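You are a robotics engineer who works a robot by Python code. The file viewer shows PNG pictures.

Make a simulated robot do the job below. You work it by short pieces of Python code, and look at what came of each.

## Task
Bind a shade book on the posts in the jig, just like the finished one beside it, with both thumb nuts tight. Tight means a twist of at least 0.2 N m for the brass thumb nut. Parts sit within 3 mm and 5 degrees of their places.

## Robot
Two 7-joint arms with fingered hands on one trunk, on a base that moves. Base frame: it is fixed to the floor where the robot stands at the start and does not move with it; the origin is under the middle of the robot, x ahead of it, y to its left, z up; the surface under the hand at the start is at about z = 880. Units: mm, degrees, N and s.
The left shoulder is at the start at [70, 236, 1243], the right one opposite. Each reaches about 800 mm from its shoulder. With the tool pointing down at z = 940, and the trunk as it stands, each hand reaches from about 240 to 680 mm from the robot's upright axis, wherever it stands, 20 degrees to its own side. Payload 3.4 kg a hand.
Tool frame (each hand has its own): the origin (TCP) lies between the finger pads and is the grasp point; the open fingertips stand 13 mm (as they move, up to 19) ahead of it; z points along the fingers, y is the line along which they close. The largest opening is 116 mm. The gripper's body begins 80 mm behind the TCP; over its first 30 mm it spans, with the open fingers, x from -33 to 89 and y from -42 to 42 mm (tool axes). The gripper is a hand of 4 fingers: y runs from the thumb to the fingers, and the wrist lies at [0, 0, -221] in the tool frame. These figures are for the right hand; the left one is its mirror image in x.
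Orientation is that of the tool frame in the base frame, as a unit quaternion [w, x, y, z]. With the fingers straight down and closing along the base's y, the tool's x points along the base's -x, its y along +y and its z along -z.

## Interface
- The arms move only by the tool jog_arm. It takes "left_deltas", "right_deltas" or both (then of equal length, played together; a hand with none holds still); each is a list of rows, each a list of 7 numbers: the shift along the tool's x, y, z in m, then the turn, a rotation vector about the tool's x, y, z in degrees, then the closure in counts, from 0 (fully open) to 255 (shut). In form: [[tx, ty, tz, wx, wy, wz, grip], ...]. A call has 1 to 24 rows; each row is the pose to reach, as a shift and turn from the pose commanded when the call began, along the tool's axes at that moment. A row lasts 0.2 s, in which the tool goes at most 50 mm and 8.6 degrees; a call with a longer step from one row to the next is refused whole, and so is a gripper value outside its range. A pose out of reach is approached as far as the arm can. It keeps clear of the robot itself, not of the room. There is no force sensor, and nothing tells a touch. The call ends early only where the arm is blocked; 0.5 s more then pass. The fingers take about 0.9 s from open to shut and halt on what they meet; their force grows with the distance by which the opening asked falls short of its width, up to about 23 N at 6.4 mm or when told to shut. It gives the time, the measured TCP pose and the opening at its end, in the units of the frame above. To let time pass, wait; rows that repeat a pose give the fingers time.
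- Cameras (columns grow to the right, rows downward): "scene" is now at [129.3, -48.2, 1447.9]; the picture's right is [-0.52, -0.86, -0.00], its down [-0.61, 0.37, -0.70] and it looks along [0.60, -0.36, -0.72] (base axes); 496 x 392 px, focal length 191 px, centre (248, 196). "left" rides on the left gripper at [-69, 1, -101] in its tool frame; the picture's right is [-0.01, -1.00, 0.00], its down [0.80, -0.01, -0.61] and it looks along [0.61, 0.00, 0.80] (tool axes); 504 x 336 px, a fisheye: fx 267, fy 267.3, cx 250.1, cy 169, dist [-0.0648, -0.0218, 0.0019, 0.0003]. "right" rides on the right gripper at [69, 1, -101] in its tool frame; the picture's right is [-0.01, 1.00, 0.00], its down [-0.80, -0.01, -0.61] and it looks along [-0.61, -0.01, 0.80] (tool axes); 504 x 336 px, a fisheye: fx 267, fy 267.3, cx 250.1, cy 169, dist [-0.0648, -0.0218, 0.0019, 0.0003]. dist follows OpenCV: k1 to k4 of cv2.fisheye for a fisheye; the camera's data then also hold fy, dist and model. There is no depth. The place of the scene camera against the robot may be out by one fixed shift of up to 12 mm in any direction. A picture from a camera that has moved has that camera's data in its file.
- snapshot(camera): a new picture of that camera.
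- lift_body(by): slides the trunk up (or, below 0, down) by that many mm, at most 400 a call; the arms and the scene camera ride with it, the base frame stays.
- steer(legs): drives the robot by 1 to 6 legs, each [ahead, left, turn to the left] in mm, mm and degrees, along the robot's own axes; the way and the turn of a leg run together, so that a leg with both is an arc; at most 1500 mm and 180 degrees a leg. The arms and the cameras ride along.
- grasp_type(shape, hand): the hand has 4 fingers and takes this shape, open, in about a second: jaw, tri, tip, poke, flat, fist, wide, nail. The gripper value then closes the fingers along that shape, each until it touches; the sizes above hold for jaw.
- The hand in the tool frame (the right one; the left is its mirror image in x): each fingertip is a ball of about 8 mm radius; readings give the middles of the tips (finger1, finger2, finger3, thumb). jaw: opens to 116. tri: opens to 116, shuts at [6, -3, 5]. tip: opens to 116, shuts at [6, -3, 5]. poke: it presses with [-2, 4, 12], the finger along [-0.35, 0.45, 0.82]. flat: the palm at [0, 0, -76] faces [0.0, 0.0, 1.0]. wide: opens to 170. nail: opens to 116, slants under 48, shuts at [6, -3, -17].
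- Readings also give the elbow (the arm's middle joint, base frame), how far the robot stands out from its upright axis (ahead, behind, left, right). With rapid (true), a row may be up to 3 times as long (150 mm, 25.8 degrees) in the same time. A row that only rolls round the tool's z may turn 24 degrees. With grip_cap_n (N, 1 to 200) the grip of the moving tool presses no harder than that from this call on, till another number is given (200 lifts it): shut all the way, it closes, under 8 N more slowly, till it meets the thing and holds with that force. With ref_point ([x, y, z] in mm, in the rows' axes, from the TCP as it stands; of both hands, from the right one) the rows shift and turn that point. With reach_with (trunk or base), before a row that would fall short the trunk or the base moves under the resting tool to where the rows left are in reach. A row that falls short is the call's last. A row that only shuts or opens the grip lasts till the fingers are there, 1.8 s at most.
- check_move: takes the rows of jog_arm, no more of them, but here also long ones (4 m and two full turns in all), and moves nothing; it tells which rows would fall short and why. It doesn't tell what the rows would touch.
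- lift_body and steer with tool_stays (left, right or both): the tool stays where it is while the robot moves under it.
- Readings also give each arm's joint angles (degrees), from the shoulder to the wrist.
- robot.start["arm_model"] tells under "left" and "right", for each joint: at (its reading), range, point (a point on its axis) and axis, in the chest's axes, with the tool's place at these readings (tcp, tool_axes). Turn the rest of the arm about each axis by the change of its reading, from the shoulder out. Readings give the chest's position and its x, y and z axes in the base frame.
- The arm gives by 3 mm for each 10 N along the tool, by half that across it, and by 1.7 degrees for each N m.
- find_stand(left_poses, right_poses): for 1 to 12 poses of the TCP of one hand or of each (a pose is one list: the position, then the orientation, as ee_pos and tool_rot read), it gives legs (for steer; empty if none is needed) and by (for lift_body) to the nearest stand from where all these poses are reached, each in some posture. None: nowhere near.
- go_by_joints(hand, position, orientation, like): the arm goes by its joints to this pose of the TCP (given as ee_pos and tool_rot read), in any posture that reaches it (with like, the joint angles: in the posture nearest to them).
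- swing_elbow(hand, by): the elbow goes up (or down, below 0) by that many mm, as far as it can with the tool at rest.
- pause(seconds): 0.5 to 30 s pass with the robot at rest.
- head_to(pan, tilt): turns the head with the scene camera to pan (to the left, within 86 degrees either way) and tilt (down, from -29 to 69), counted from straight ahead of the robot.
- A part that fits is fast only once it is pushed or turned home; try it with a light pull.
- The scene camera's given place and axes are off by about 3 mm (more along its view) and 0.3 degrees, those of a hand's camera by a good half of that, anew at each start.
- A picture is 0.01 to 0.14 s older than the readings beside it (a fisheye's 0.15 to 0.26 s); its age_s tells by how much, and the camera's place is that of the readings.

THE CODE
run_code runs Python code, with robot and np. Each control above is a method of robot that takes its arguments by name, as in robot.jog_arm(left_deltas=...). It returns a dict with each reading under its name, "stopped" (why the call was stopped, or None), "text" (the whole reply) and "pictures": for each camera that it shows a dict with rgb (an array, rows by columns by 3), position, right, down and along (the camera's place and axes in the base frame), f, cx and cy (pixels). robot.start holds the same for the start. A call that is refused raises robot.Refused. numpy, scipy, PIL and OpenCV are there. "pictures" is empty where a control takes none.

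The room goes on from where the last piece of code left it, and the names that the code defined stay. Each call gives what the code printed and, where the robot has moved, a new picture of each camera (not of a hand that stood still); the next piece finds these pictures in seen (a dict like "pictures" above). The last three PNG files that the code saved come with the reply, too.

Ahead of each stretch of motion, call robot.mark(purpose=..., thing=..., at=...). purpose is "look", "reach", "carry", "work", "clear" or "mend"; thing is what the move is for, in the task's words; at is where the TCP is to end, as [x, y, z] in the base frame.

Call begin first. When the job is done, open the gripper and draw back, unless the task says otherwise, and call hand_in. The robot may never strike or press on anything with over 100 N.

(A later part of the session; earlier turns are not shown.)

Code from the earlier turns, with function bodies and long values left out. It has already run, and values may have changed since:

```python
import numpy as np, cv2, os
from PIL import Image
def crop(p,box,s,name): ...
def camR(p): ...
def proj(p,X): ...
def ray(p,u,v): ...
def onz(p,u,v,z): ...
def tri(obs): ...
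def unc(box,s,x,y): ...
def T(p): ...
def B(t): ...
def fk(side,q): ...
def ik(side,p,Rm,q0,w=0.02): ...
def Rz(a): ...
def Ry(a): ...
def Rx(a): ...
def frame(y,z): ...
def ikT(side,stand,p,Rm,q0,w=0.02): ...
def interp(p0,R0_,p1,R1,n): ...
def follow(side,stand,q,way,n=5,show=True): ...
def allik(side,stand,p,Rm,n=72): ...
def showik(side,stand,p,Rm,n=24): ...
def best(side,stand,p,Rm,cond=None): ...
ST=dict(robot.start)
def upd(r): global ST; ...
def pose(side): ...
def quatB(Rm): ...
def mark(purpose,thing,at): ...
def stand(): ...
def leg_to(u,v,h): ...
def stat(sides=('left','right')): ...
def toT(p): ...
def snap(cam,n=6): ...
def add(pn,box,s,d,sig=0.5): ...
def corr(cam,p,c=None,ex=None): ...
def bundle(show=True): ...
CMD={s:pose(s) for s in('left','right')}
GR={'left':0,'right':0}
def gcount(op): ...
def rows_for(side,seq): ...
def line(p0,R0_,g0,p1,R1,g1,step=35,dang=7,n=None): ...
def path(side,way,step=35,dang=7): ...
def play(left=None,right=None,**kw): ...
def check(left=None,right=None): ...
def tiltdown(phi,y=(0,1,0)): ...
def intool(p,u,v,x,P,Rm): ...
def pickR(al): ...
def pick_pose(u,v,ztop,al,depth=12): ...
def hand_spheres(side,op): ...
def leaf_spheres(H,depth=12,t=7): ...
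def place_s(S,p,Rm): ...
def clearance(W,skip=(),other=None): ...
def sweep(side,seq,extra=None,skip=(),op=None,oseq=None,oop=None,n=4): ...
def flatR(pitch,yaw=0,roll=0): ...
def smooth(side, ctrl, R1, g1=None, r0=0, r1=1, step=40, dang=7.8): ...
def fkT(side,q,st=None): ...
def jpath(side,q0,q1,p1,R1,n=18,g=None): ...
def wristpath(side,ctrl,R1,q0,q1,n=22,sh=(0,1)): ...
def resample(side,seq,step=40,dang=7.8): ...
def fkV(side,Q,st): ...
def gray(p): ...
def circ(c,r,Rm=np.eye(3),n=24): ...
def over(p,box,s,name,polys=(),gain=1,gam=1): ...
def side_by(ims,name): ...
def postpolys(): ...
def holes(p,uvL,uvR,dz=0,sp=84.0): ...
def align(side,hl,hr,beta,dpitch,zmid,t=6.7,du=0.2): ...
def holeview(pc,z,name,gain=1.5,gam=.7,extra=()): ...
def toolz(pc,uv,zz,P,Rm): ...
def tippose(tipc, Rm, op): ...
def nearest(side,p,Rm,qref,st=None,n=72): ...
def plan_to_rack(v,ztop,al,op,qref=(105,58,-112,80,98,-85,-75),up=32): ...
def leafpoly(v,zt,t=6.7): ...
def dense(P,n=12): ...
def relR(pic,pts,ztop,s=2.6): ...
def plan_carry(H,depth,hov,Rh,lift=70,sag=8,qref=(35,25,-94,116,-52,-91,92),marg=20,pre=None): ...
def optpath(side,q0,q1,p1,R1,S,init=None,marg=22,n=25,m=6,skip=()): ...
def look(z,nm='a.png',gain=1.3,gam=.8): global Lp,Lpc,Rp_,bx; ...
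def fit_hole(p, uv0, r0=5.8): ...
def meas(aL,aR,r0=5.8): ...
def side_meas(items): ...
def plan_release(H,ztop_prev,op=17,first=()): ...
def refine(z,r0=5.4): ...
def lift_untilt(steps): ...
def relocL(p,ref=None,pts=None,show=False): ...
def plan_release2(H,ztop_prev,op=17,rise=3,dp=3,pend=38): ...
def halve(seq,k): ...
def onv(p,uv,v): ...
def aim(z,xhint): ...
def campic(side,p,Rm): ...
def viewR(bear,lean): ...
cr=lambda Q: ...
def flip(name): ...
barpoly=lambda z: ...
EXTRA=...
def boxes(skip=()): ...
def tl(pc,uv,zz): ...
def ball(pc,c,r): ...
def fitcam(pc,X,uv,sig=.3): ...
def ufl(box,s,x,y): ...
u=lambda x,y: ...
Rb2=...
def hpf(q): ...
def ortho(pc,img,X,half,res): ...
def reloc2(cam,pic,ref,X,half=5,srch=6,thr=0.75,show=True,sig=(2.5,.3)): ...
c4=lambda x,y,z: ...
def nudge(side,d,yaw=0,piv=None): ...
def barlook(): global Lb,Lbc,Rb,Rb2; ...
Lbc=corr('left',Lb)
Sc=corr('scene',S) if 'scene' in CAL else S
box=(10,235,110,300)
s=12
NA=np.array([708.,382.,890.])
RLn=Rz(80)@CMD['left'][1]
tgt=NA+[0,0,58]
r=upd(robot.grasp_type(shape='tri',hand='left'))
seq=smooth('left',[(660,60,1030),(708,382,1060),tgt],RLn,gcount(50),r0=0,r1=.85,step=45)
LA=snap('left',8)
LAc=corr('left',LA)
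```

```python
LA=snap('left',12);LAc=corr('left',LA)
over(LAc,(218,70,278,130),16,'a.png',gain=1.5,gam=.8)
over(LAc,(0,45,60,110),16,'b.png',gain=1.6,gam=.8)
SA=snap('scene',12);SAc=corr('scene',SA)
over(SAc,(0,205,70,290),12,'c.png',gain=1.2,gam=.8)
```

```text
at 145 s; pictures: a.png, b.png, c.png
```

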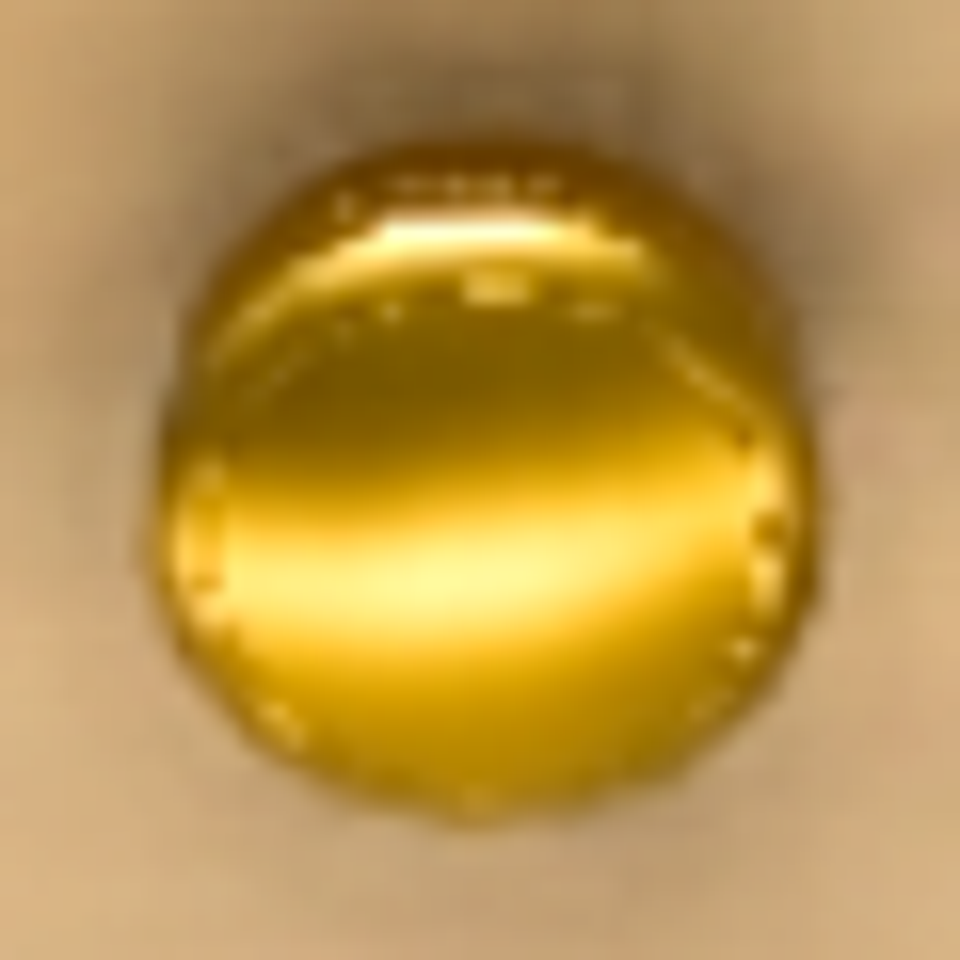

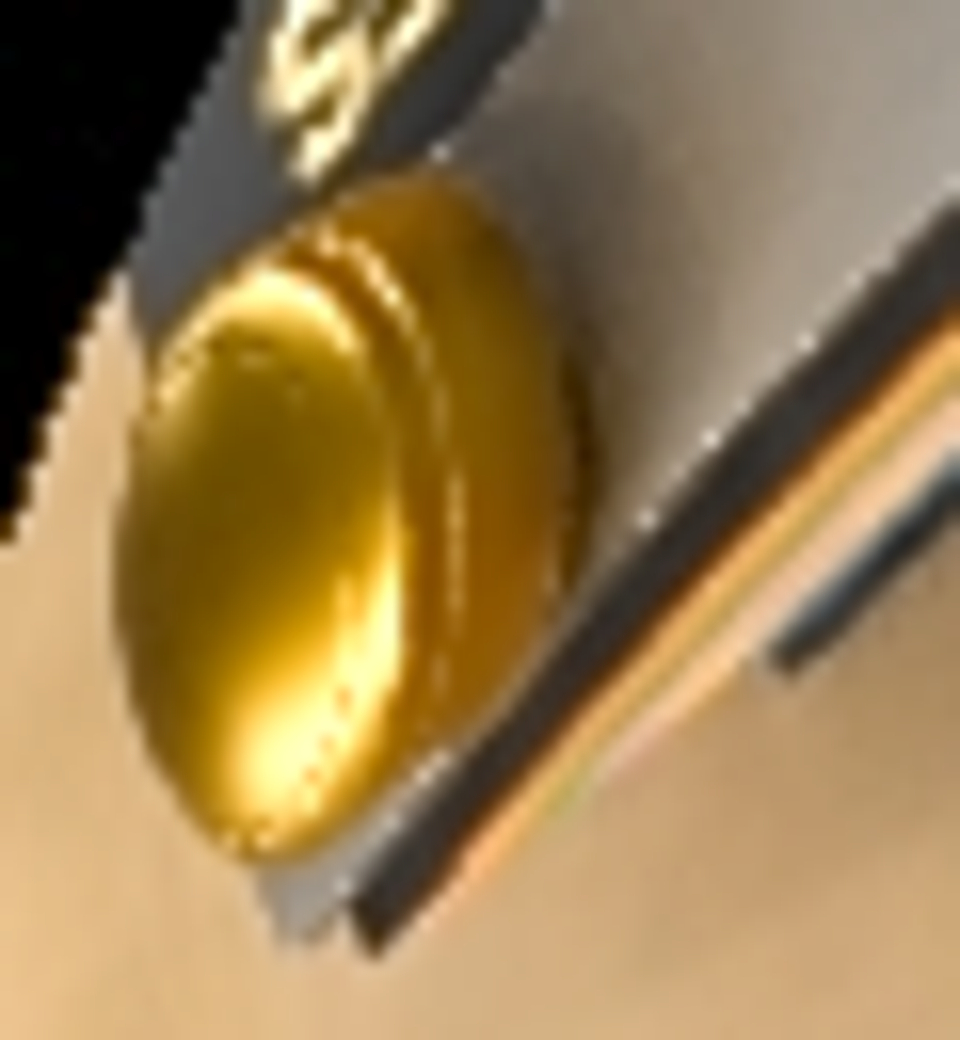

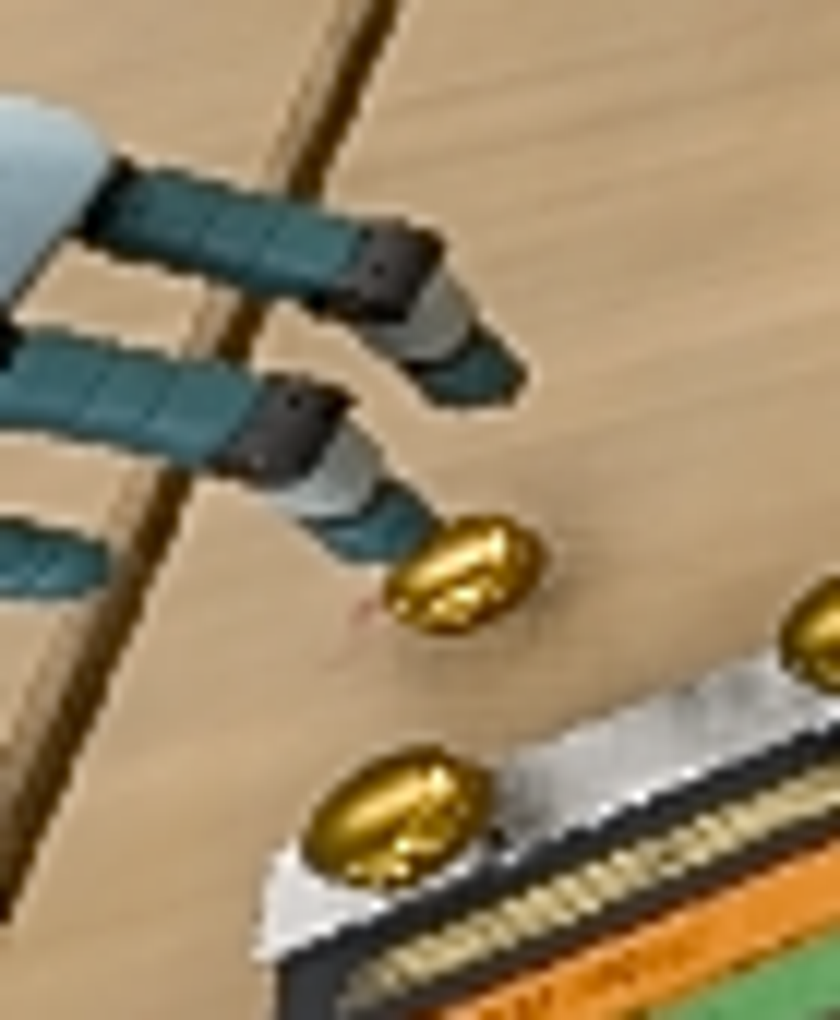

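```python
from scipy.optimize import least_squares
from scipy.spatial import ConvexHull
def sil(pc,c,r,z0,z1):
    P=np.vstack([circ([c[0],c[1],z],r,n=72) for z in(z0,z1)]);uv=proj(pc,P);h=ConvexHull(uv);return uv[h.vertices],h.equations
def sdist(pc,c,r,z0,z1,pts):
    _,E=sil(pc,c,r,z0,z1);return (np.array(pts)@E[:,:2].T+E[:,2]).max(1)
bl=(218,70,278,130);ptsL=[unc(bl,16,x,y) for x,y in((150,545),(828,520),(480,825),(485,135),(175,370),(795,330),(205,690),(775,700),(300,190),(680,190),(320,790),(660,790))]
bs=(0,205,70,290);ptsS=[unc(bs,12,x,y) for x,y in((384,600),(547,555),(490,514),(440,637),(500,620),(535,590),(398,625),(530,522),(405,555))]
f=lambda x:np.r_[sdist(LAc,x[:2],x[2],x[3],x[4],ptsL),sdist(SAc,x[:2],x[2],x[3],x[4],ptsS)]
o=least_squares(f,[708,385,13,885,896]);print(o.x.round(2),o.fun.round(2))
x=o.x
over(LAc,bl,16,'a.png',[(circ([x[0],x[1],z],x[2]),'red') for z in x[3:5]]+[(circ([x[0],x[1],880],8),'cyan')],gain=1.5,gam=.8)
# finished book's right nut
bf=(0,45,60,110);ptsF=[unc(bf,16,x,y) for x,y in((112,580),(135,720),(190,820),(265,865),(345,835),(450,750),(545,640),(568,480),(545,330),(490,215),(420,168),(340,195),(230,270),(150,390))]
bs2=(10,235,110,300);ptsS2=[unc(bs2,12,x,y) for x,y in((648,280),(818,245),(755,198),(715,330),(790,305),(680,225),(665,315),(800,215))]
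f2=lambda x:np.r_[sdist(LAc,x[:2],x[2],x[3],x[4],ptsF),sdist(Sc,x[:2],x[2],x[3],x[4],ptsS2)]
o2=least_squares(f2,[633,250,13,932,943]);print(o2.x.round(2),o2.fun.round(2));x2=o2.x
over(LAc,bf,16,'b.png',[(circ([x2[0],x2[1],z],x2[2]),'red') for z in x2[3:5]]+[(circ([x2[0],x2[1],x2[3]-4],8),'cyan')],gain=1.6,gam=.8)
# fingertips as seen
P,Rm=pose('left')
over(LAc,(130,70,370,220),5,'c.png',[(ball(LAc,P+Rm@np.array(t),8),'red') for t in ST['left_fingertips']],gain=1.5,gam=.8)
```

```text
[709.2  385.99  13.64 880.6  889.74] [-0.13 -0.31 -0.34  0.28 -0.14 -0.1  -0.1   0.24  0.29  0.22  0.01 -0.01 -0.1  -0.09  0.76 -0.72 -0.49 -0.27 -0.42  1.22  0.52]
[631.9  252.31  13.49 929.2  939.9 ] [ 0.27  0.18 -0.16 -0.54 -0.3  -0.33  0.42  0.18 -0.11 -0.06  0.37  0.54  0.29 -0.28  0.07  0.01  1.11 -1.75 -0.77  1.06 -1.33  1.15]
at 145 s; pictures: a.png, b.png, c.png
```

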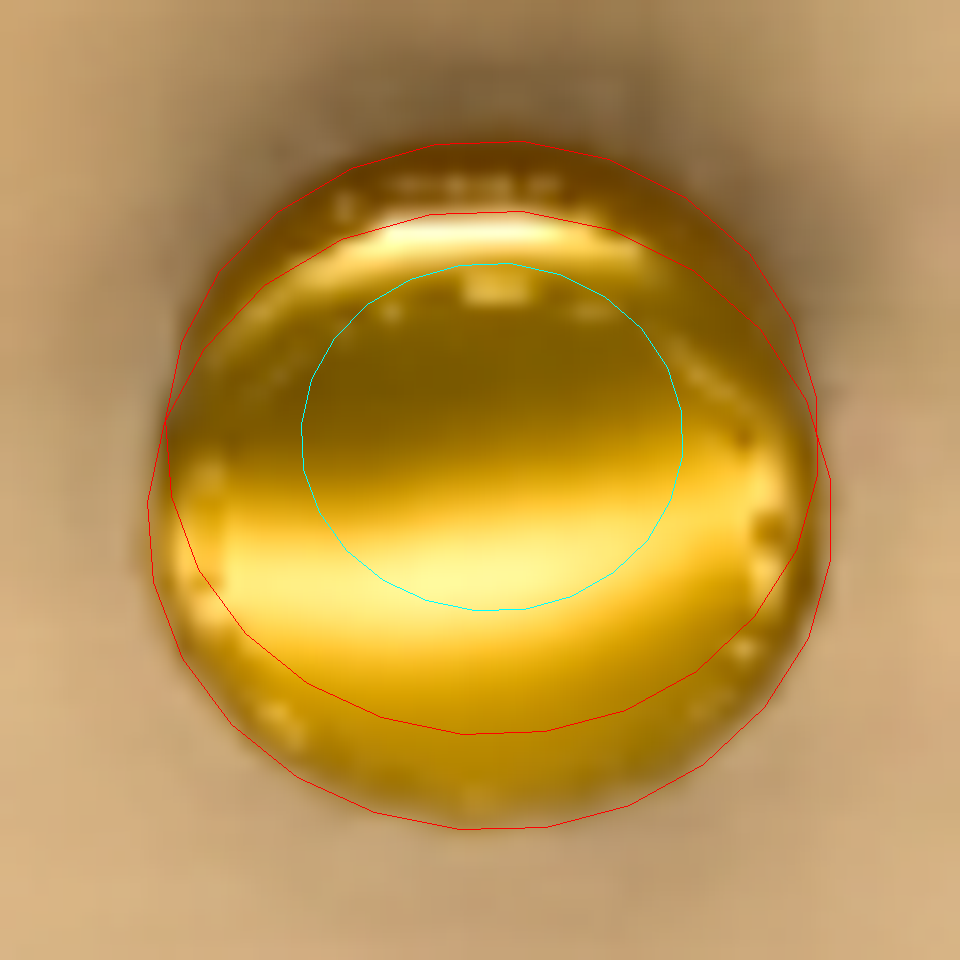

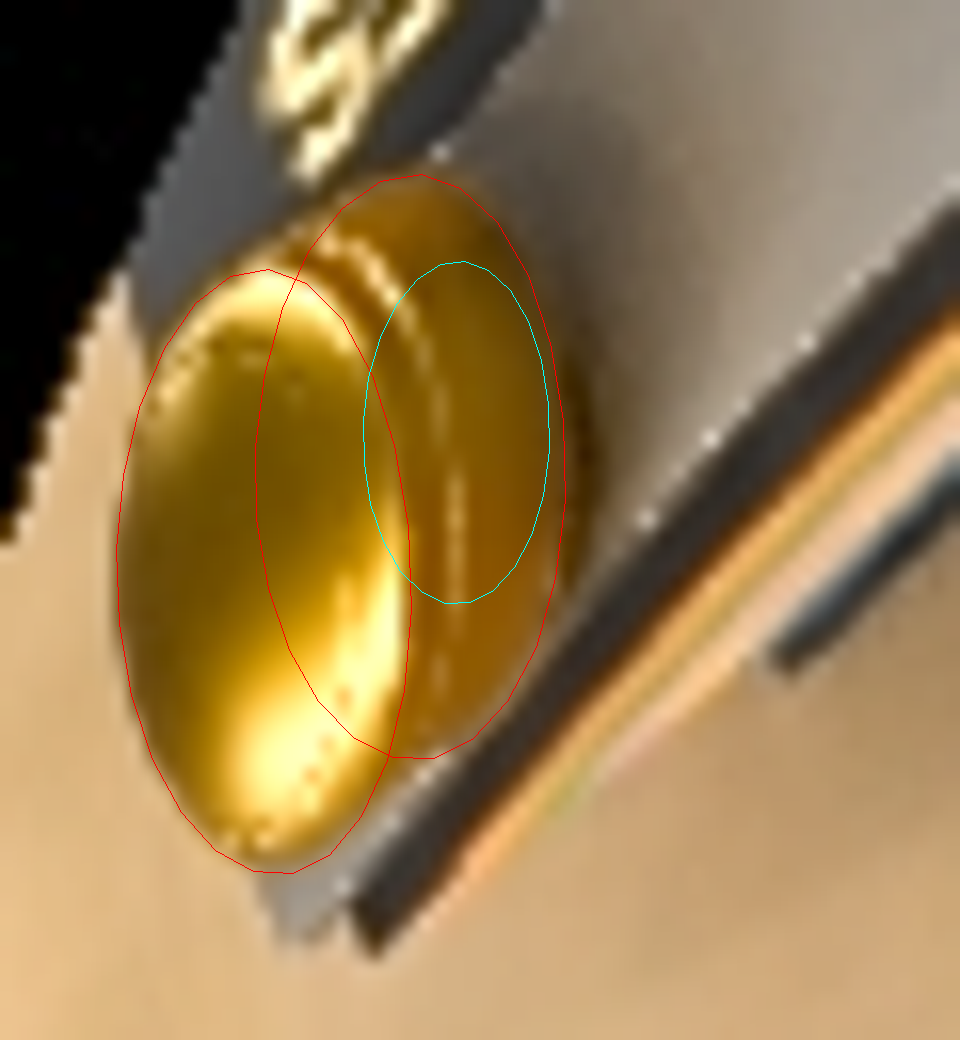

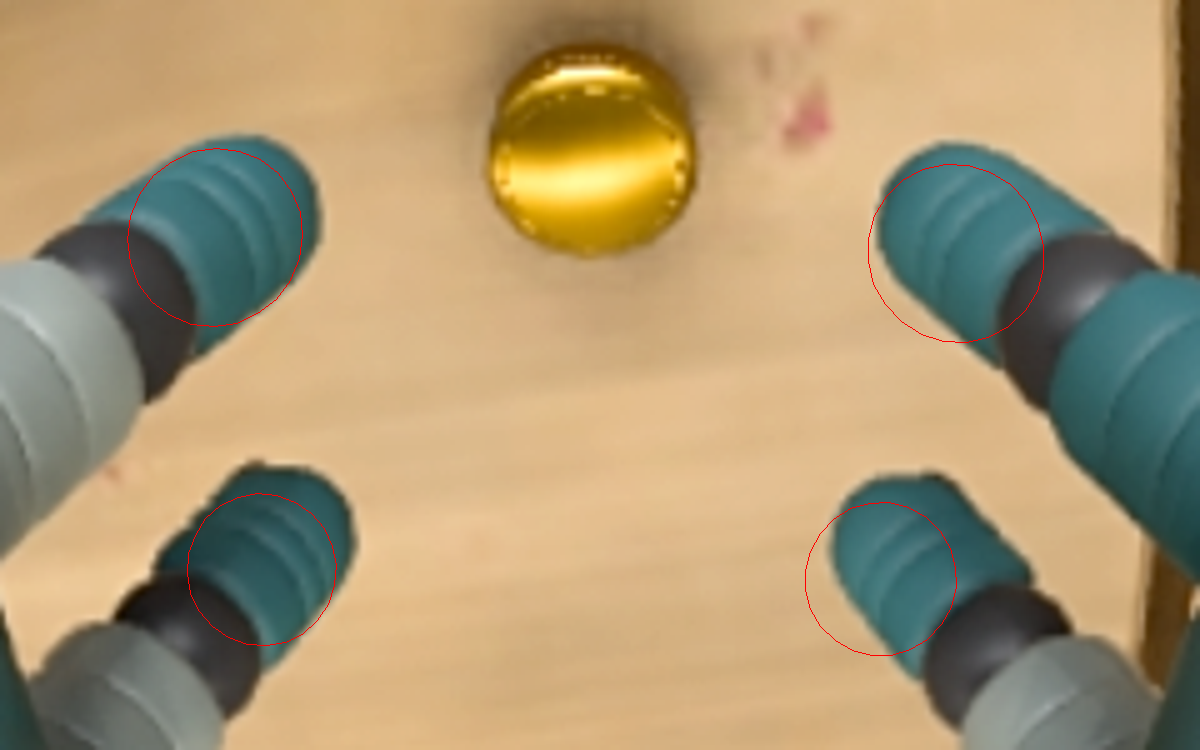

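```python
NA=np.array([707.5,386.2,892.])
PIN=np.array([-21.4,-1.1,5.])
P,Rm=pose('left');off=P-CMD['left'][0];print(off)
pt=NA-RLn@PIN-off*[1,1,0]+[0,0,17]
print(pt)
mark('reach','brass thumb nut',NA-RLn@PIN)
seq=smooth('left',[pt+[0,0,12],pt],RLn,gcount(40),step=16)
play(left=seq)
stat();print(ST['left_fingertips'])
LA2=snap('left',12);LA2c=corr('left',LA2);PA2=pose('left')
over(LA2c,(170,60,330,180),7,'a.png',[(circ([*NA[:2],z],13),'red') for z in(887,897)],gain=1.5,gam=.8)
SA2=snap('scene',12);SA2c=corr('scene',SA2)
over(SA2c,(0,215,70,290),12,'c.png',gain=1.2,gam=.8)
```

```text
[4.01 2.72 0.1 ]
[724.35 378.58 914.  ]
left err [ 3.   2.1 -0.5] [-0.11 -0.01 -0.02] open 40.8
t 146.0 stand [ 190.  -100.7   -9.8 1247. ]
left [727.4 380.6 913.5] x [ 0.98 -0.18  0.  ] z [ 0. -0. -1.] open 40.8 q [77.9, 76.2, -95.7, 68.4, -86.1, 72.6, 81.2] elbow [ 433.  360. 1225.]
right [ 588.6 -220.3  962.1] x [-0.52 -0.66 -0.55] z [ 0.34  0.43 -0.84] open 116.0 q [76.5, 53.6, -96.1, 126.8, 63.9, -49.3, -72.9] elbow [ 363. -577. 1199.]
[[-19.8, 28.5, 4.4], [18.6, 28.6, 4.0], [19.4, -28.1, 3.2], [-19.6, -26.6, 3.8]]
at 146 s; pictures: scene, left, a.png, c.png
```

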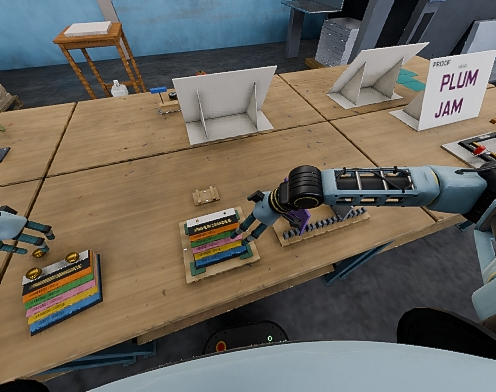

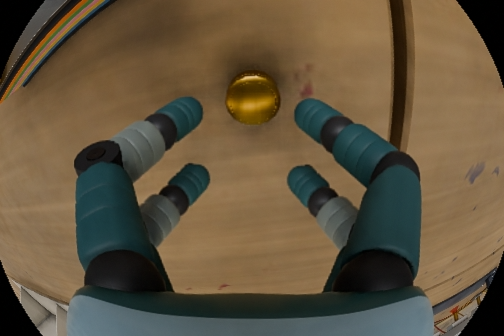

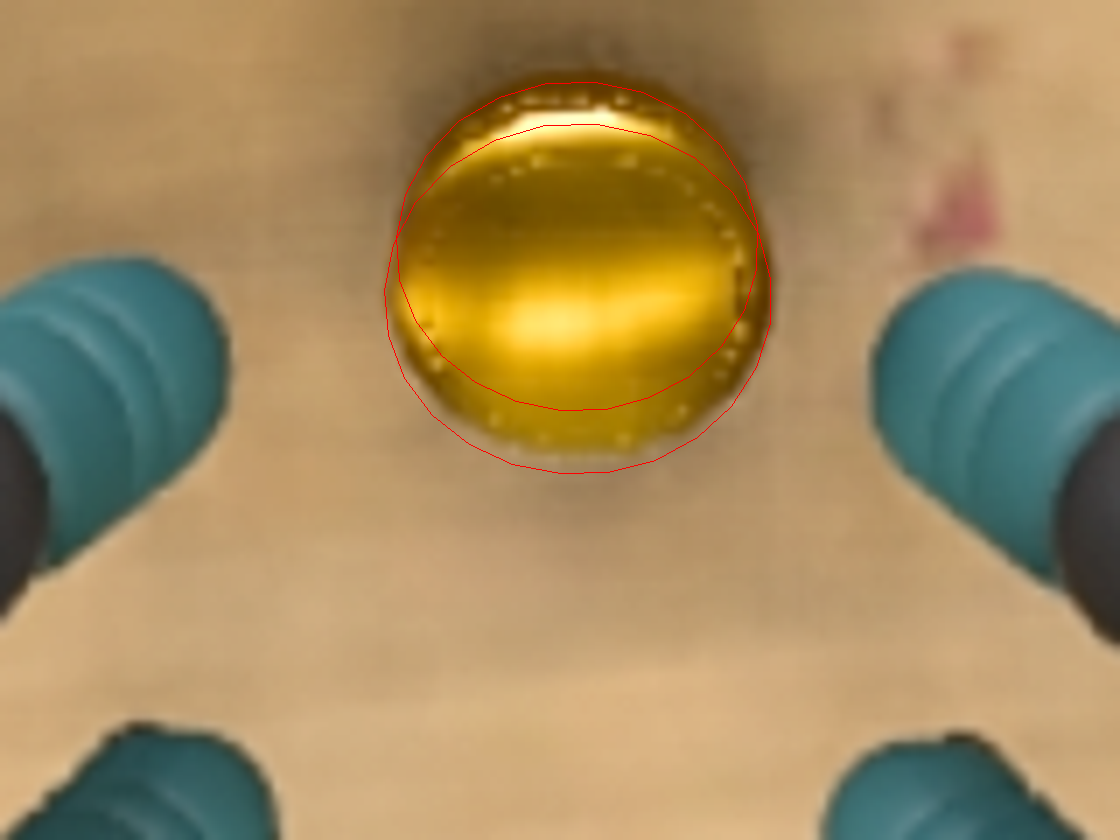

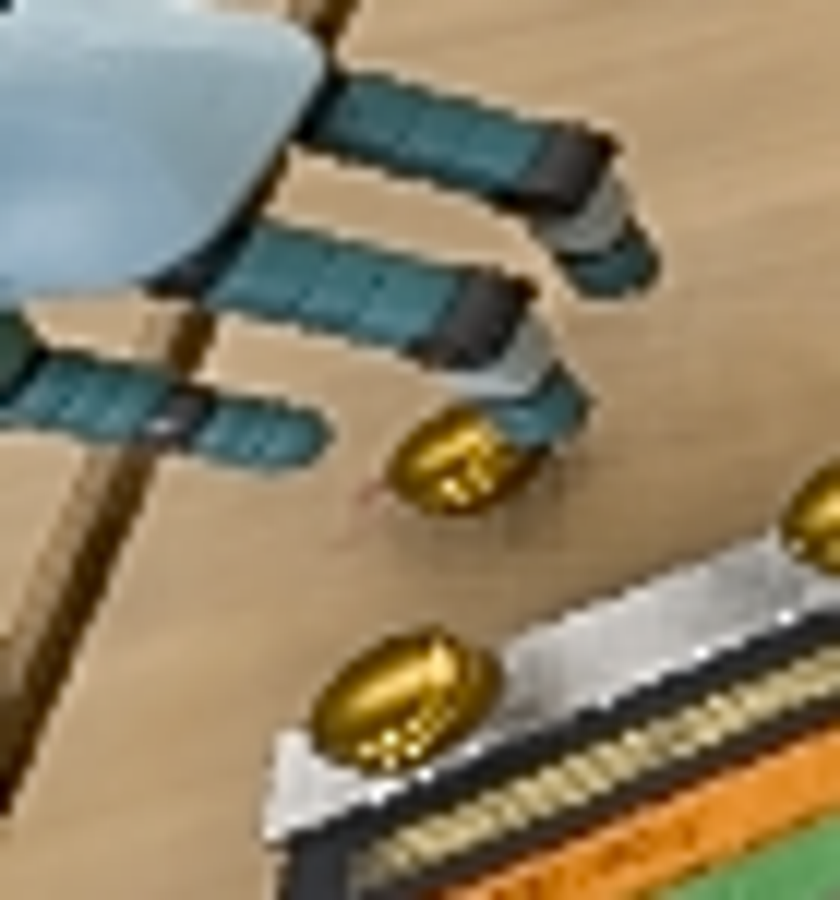

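```python
def edgepts(pc,c0,r0,n=48,w=5):
    a=pc['rgb'].astype(float);sat=(a[...,0]+a[...,1])/2-a[...,2];sat=sat/(a.sum(2)/3+8)
    from scipy.ndimage import map_coordinates
    out=[]
    for t in np.linspace(0,2*np.pi,n,endpoint=False):
        d=np.array([np.cos(t),np.sin(t)]);rs=np.arange(r0-w,r0+w,.1);P=c0+rs[:,None]*d
        v=map_coordinates(a[...,2],[P[:,1],P[:,0]],order=1);lo=v[:15].min();hi=v[-15:].mean();th=(lo+hi)/2
        i=np.where(v<th)[0][-1];out.append(P[i])
    return np.array(out)
e1=edgepts(LAc,np.array(unc(bl,16,488,480)),21.3);e2=edgepts(LA2c,np.array(unc((170,60,330,180),7,580,262)),27.)
f=lambda x:np.r_[sdist(LAc,x[:2],x[2],x[3],x[4],e1),sdist(LA2c,x[:2]+x[5:7],x[2],x[3],x[4],e2),x[5:7]/1.]
o=least_squares(f,[708,385,13,885,896,0,0]);print(o.x.round(2),np.std(o.fun))
# table scale via stain
for z in(874,877,880,883):
    print(z,onz(LAc,*unc((0,0,504,336),2.5,728,234),z).round(1),onz(LA2c,*unc((170,60,330,180),7,962,218),z).round(1),'|',onz(LAc,*unc((0,0,504,336),2.5,1135,408),z).round(1),onz(LA2c,473.5,172.5,z).round(1))
# finished book
for zb in(920,924,928):
    A=np.array([onz(LAc,*unc(bf,16,x,y),zb) for x,y in((440,152),(548,5))]);Bq=np.array([onz(LAc,*unc(bf,16,x,y),zb) for x,y in((345,905),(440,765),(645,515),(810,345),(955,205))])
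    d=Bq[-1]-Bq[0];d/=np.linalg.norm(d);nn=np.array([d[1],-d[0],0]);w=(Bq@nn).mean()-(A@nn).mean();mid=((Bq@nn).mean()+(A@nn).mean())/2
    f3=lambda x:np.r_[sdist(LAc,x[:2],x[2],x[3],x[4],ptsF),(x[:2]@nn[:2]-mid)*5]
    o3=least_squares(f3,[633,250,13,932,943]);print(zb,'w',w.round(1),o3.x.round(1),(o3.x[3:]-zb).round(1))
```

```text
[709.04 385.81  13.66 877.93 889.35   0.44   0.33] 0.44678628513565327
874 [713.1 415.2 874. ] [714.  416.2 874. ] | [801.1 593.6 874. ] [803.2 591.5 874. ]
877 [711.9 414.9 877. ] [712.8 415.8 877. ] | [798.4 590.2 877. ] [800.1 587.2 877. ]
880 [710.7 414.6 880. ] [711.6 415.3 880. ] | [795.6 586.8 880. ] [797.  582.9 880. ]
883 [709.5 414.3 883. ] [710.4 414.8 883. ] | [792.9 583.5 883. ] [793.9 578.6 883. ]
920 w 25.0 [631.3 247.3  14.  925.2 936.2] [ 5.2 16.2]
924 w 24.2 [631.7 252.1  13.5 929.  939.7] [ 5.  15.7]
928 w 23.4 [632.1 256.9  13.1 932.8 943.2] [ 4.8 15.2]
at 146 s; pictures: none, as the robot has not moved
```

```python
bx=(170,60,330,180)
tL=tl(LA2c,unc(bx,7,110,378),4.4);tR=tl(LA2c,unc(bx,7,992,390),3.8);print(tL.round(1),tR.round(1),((tL+tR)/2).round(1))
f=lambda x:sdist(LA2c,x[:2],x[2],885,895.7,e2)
o=least_squares(f,[708,385,13]);print(o.x.round(2),np.std(o.fun))
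P,Rm=pose('left');nt=Rm.T@(np.r_[o.x[:2],891.5]-P);print('nut in tool',nt.round(1))
over(LA2c,bx,7,'a.png',[(ball(LA2c,P+Rm@t,8),'red') for t in(tL,tR)]+[(circ([*o.x[:2],z],o.x[2]),'red') for z in(885,895.7)],gain=1.5,gam=.8)
```

```text
[-21.1  27.2   4.4] [-21.1 -27.6   3.8] [-21.1  -0.2   4.1]
[706.85 386.54  12.96] 0.36675244647889704
nut in tool [-21.2  -2.2  22. ]
at 146 s; pictures: a.png
```

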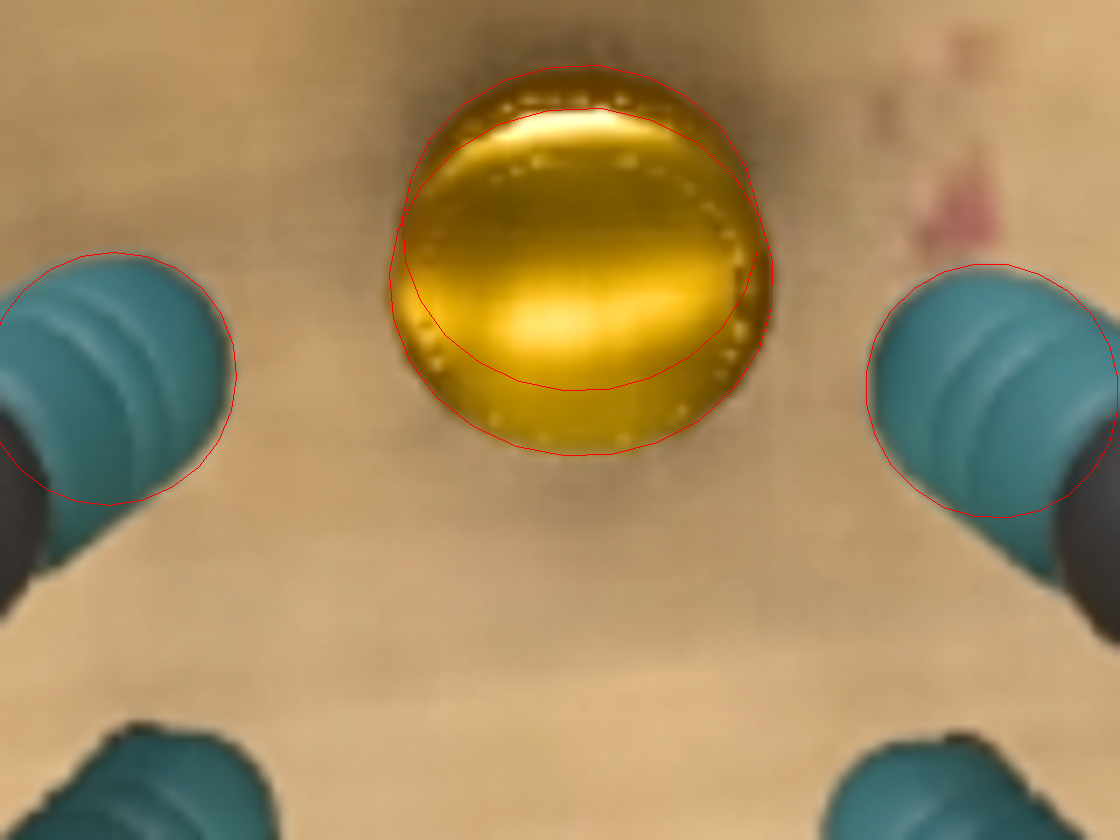

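```python
p,Rm=CMD['left']
p1=p+Rm@np.array([0,-2.0,17.5])
play(left=path('left',[(p+Rm@np.array([0,-2.0,8]),Rm,None,9),(p1,Rm,None,5)]))
stat();print(ST['left_fingertips'])
def nutfit(side,pc,uv0,r0,zt0,zt1,R_=13.0,pts=None):
    # nut centre in the tool frame, head between tool z zt0 (top) and zt1 (bottom)
    P,Rm=pose(side);e=edgepts(pc,np.array(uv0,float),r0) if pts is None else pts
    return e
LA3=snap('left',12);LA3c=corr('left',LA3)
P,Rm=pose('left')
over(LA3c,bx,7,'a.png',[(circ([706.85,386.54,z],13),'red') for z in(885,895.7)]+[(ball(LA3c,P+Rm@t,8),'cyan') for t in(tL,tR)],gain=1.5,gam=.8)
SA3=snap('scene',12);SA3c=corr('scene',SA3)
over(SA3c,(0,215,70,290),12,'c.png',gain=1.2,gam=.8)
```

```text
left err [-0.2  3.2 -0.1] [-0.11 -0.01 -0.02] open 40.8
t 147.0 stand [ 190.  -100.7   -9.8 1247.1]
left [724.5 383.7 896.4] x [ 0.98 -0.18  0.  ] z [ 0. -0. -1.] open 40.8 q [75.7, 75.3, -96.3, 67.0, -85.3, 70.0, 80.6] elbow [ 436.  356. 1219.]
right [ 588.5 -220.4  962.2] x [-0.52 -0.66 -0.55] z [ 0.34  0.43 -0.84] open 116.0 q [76.5, 53.6, -96.1, 126.8, 63.9, -49.3, -72.9] elbow [ 363. -577. 1199.]
[[-19.8, 28.5, 4.4], [18.6, 28.6, 4.0], [19.4, -28.1, 3.2], [-19.6, -26.6, 3.8]]
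at 147 s; pictures: scene, left, a.png, c.png
```

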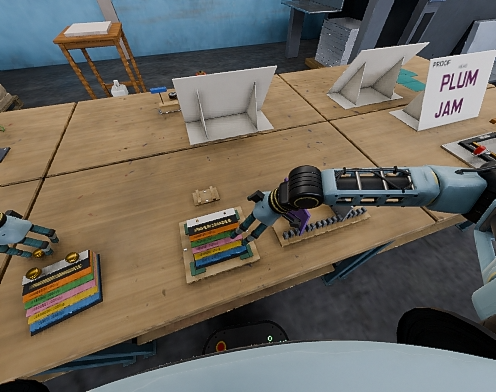

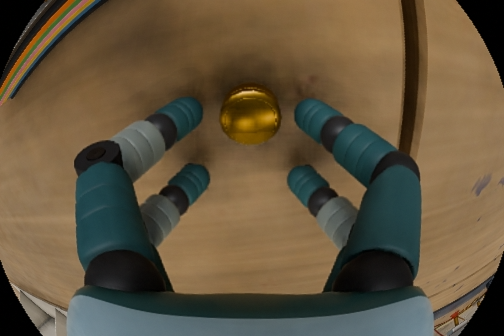

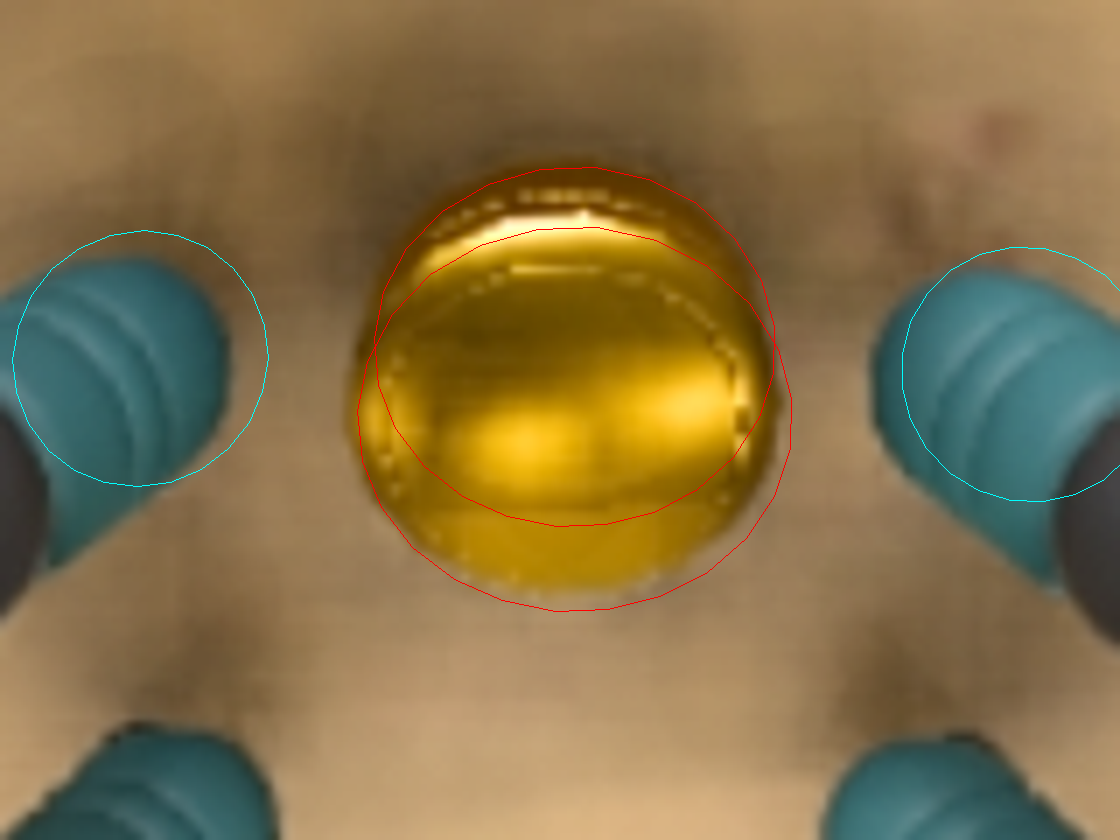

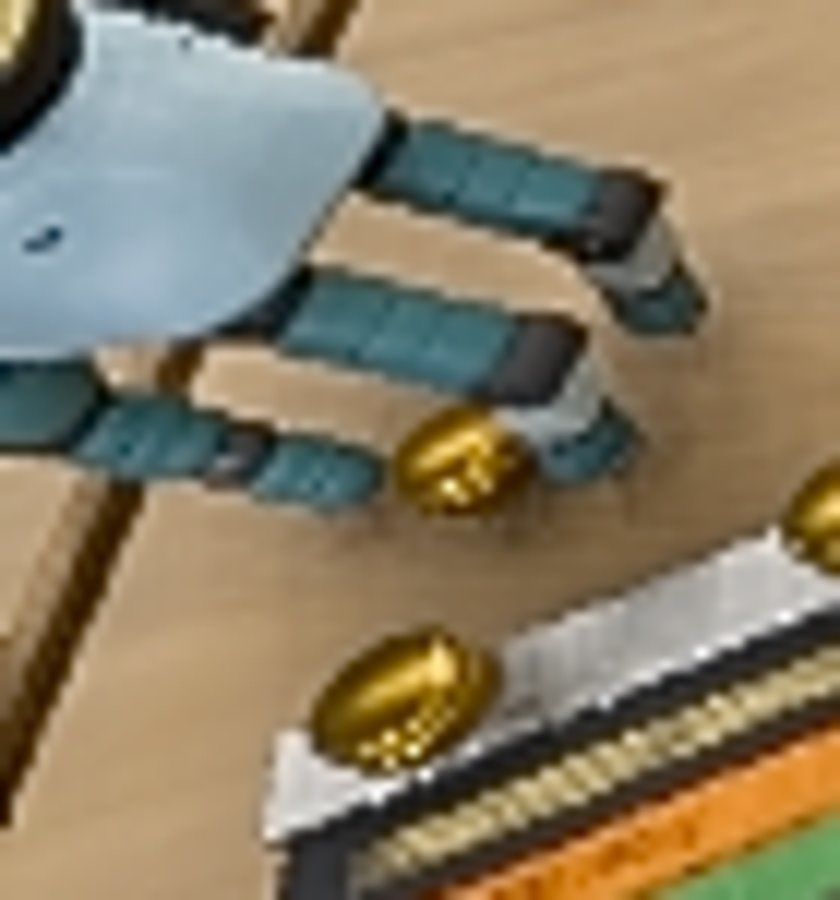

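```python
p,Rm=CMD['left']
play(left=[(p,Rm,255)],grip_cap_n=14)
print(ST['left_fingertips'],ST['left_opening'])
LA4=snap('left',8);LA4c=corr('left',LA4)
over(LA4c,(170,60,330,210),6,'a.png',gain=1.5,gam=.8)
```

```text
left err [-0.1  3.1  0. ] [-0.11 -0.01 -0.02] open 22.1
[[-18.7, 19.7, 4.6], [19.0, 15.2, 4.8], [18.7, -13.6, 5.5], [-19.6, -22.0, 3.9]] 22.1
at 148 s; pictures: scene, left, a.png
```

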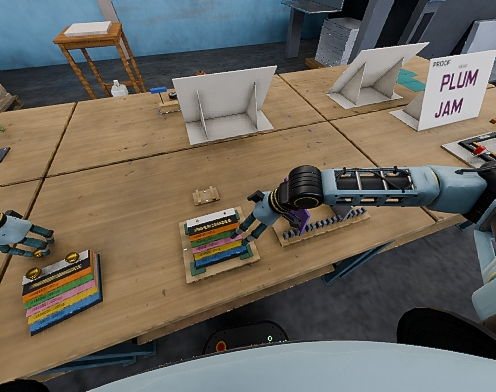

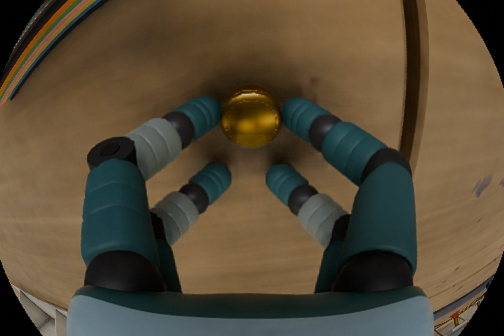

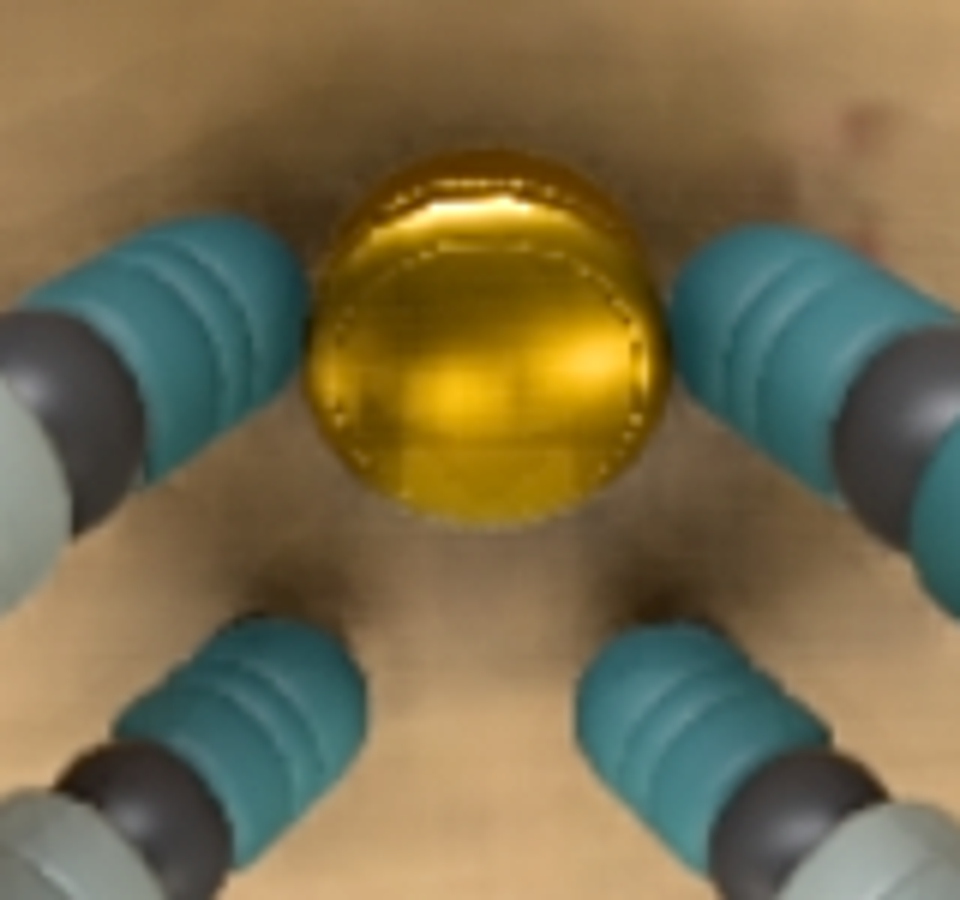

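```python
p,Rm=CMD['left']
HL=np.array([642,-76.9,947.7])
mark('carry','brass thumb nut',HL+[19,-3,20])
play(left=path('left',[(p+[0,0,16],Rm,255,8),(p+[0,0,36],Rm,255,20)]))
print(ST['left_fingertips'],ST['left_opening'])
LA5=snap('left',8);LA5c=corr('left',LA5)
over(LA5c,(170,60,330,210),6,'a.png',gain=1.5,gam=.8)
SA5=snap('scene',12);SA5c=corr('scene',SA5)
over(SA5c,(0,205,70,280),12,'c.png',gain=1.2,gam=.8)
```

```text
left err [ 1.1  1.8 -0.3] [-0.11 -0.01 -0.02] open 3.0
[[-19.5, 9.4, 4.5], [18.5, 7.5, 6.5], [18.9, -7.8, 5.9], [-18.7, -13.1, 5.0]] 3.0
at 150 s; pictures: scene, left, a.png, c.png
```

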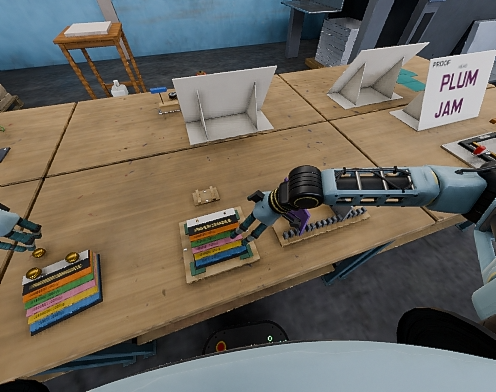

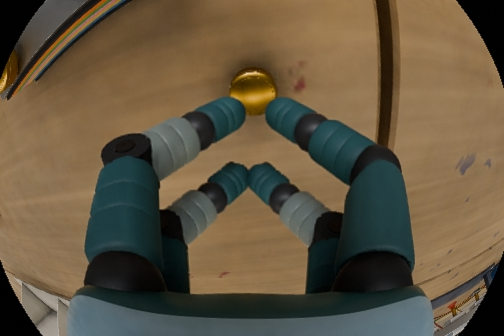

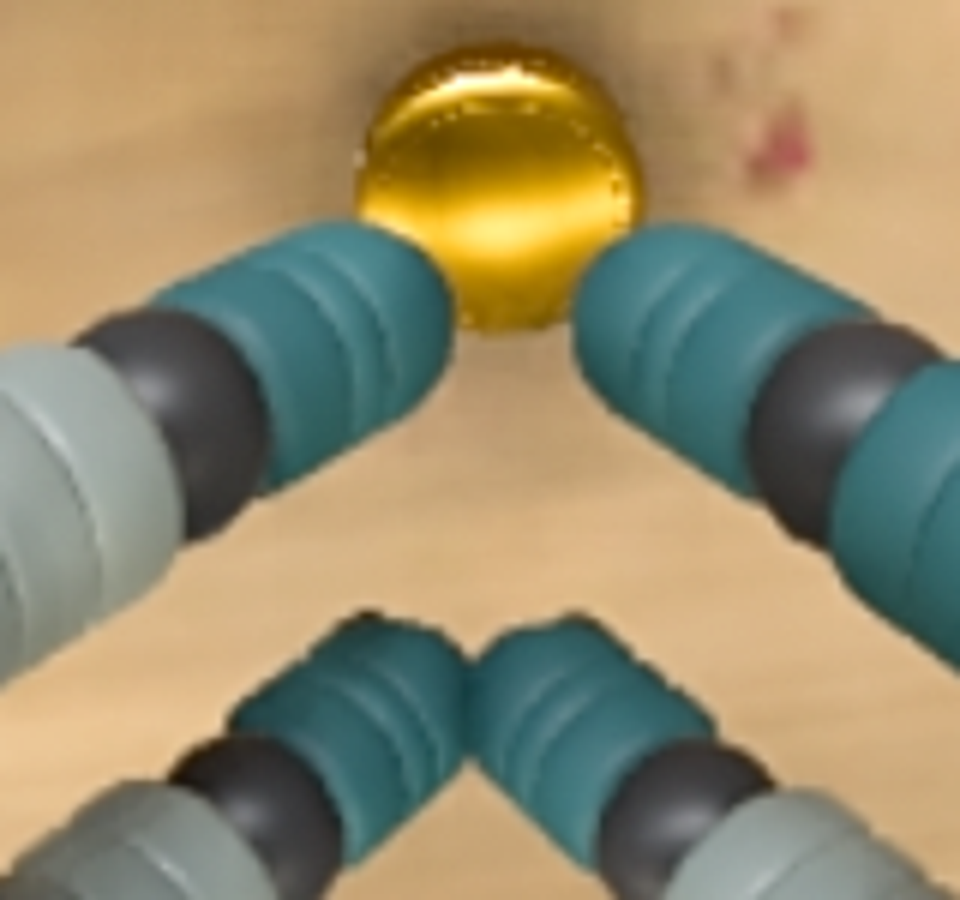

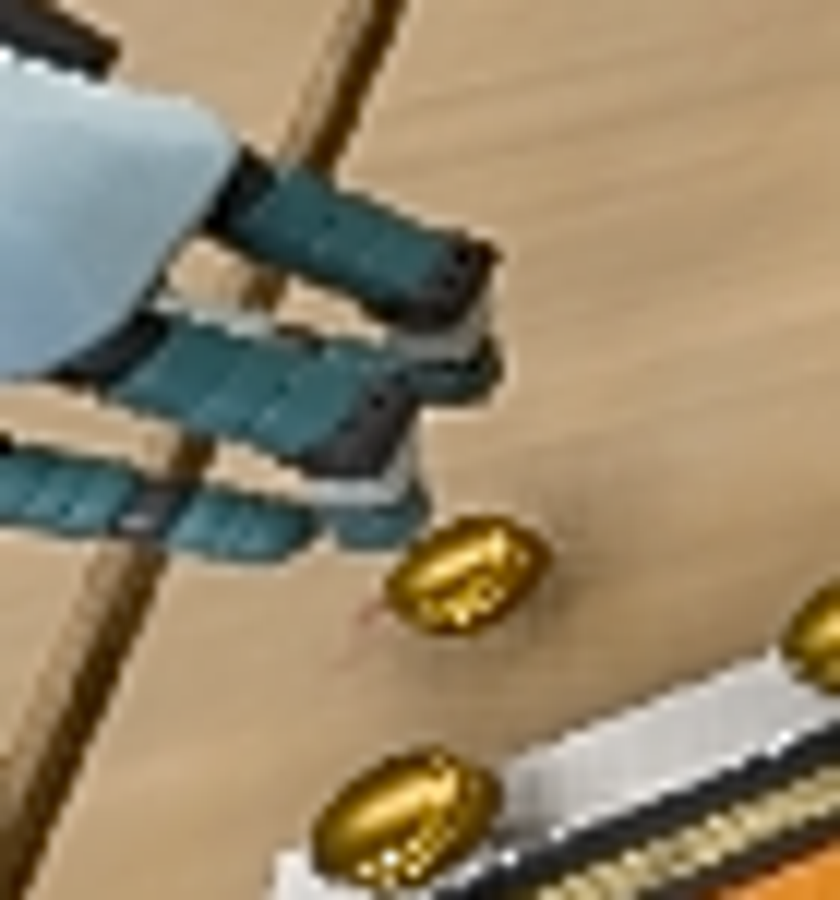

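```python
import cv2
from scipy.ndimage import map_coordinates,gaussian_filter
def rect(pc,z,U,V,ch=None):
    UU,VV=np.meshgrid(U,V,indexing='ij');uv=proj(pc,np.c_[UU.ravel(),VV.ravel(),np.full(UU.size,z)])
    return np.stack([map_coordinates(pc['rgb'][...,c].astype(float),[uv[:,1],uv[:,0]],order=1,cval=0).reshape(UU.shape) for c in range(3)],-1)
U=np.arange(660,860,.5);V=np.arange(280,600,.5)
ims=[rect(p,880,U,V) for p in(LAc,LA5c,LA2c,LA3c)]
for p in(LAc,LA5c,LA2c,LA3c,LA4c): print(p['position'].round(1))
im=np.vstack([np.hstack(ims[:2]),np.hstack(ims[2:])]);Image.fromarray((255*np.clip(im/255*1.5,0,1)**.9).astype(np.uint8)).save('a.png')
```

```text
[ 643.9  398.7 1046.6]
[ 657.2  395.8 1031.6]
[ 658.8  393.8 1012.4]
[656.9 394.6 995. ]
[656.9 394.5 995.1]
at 150 s; pictures: a.png
```

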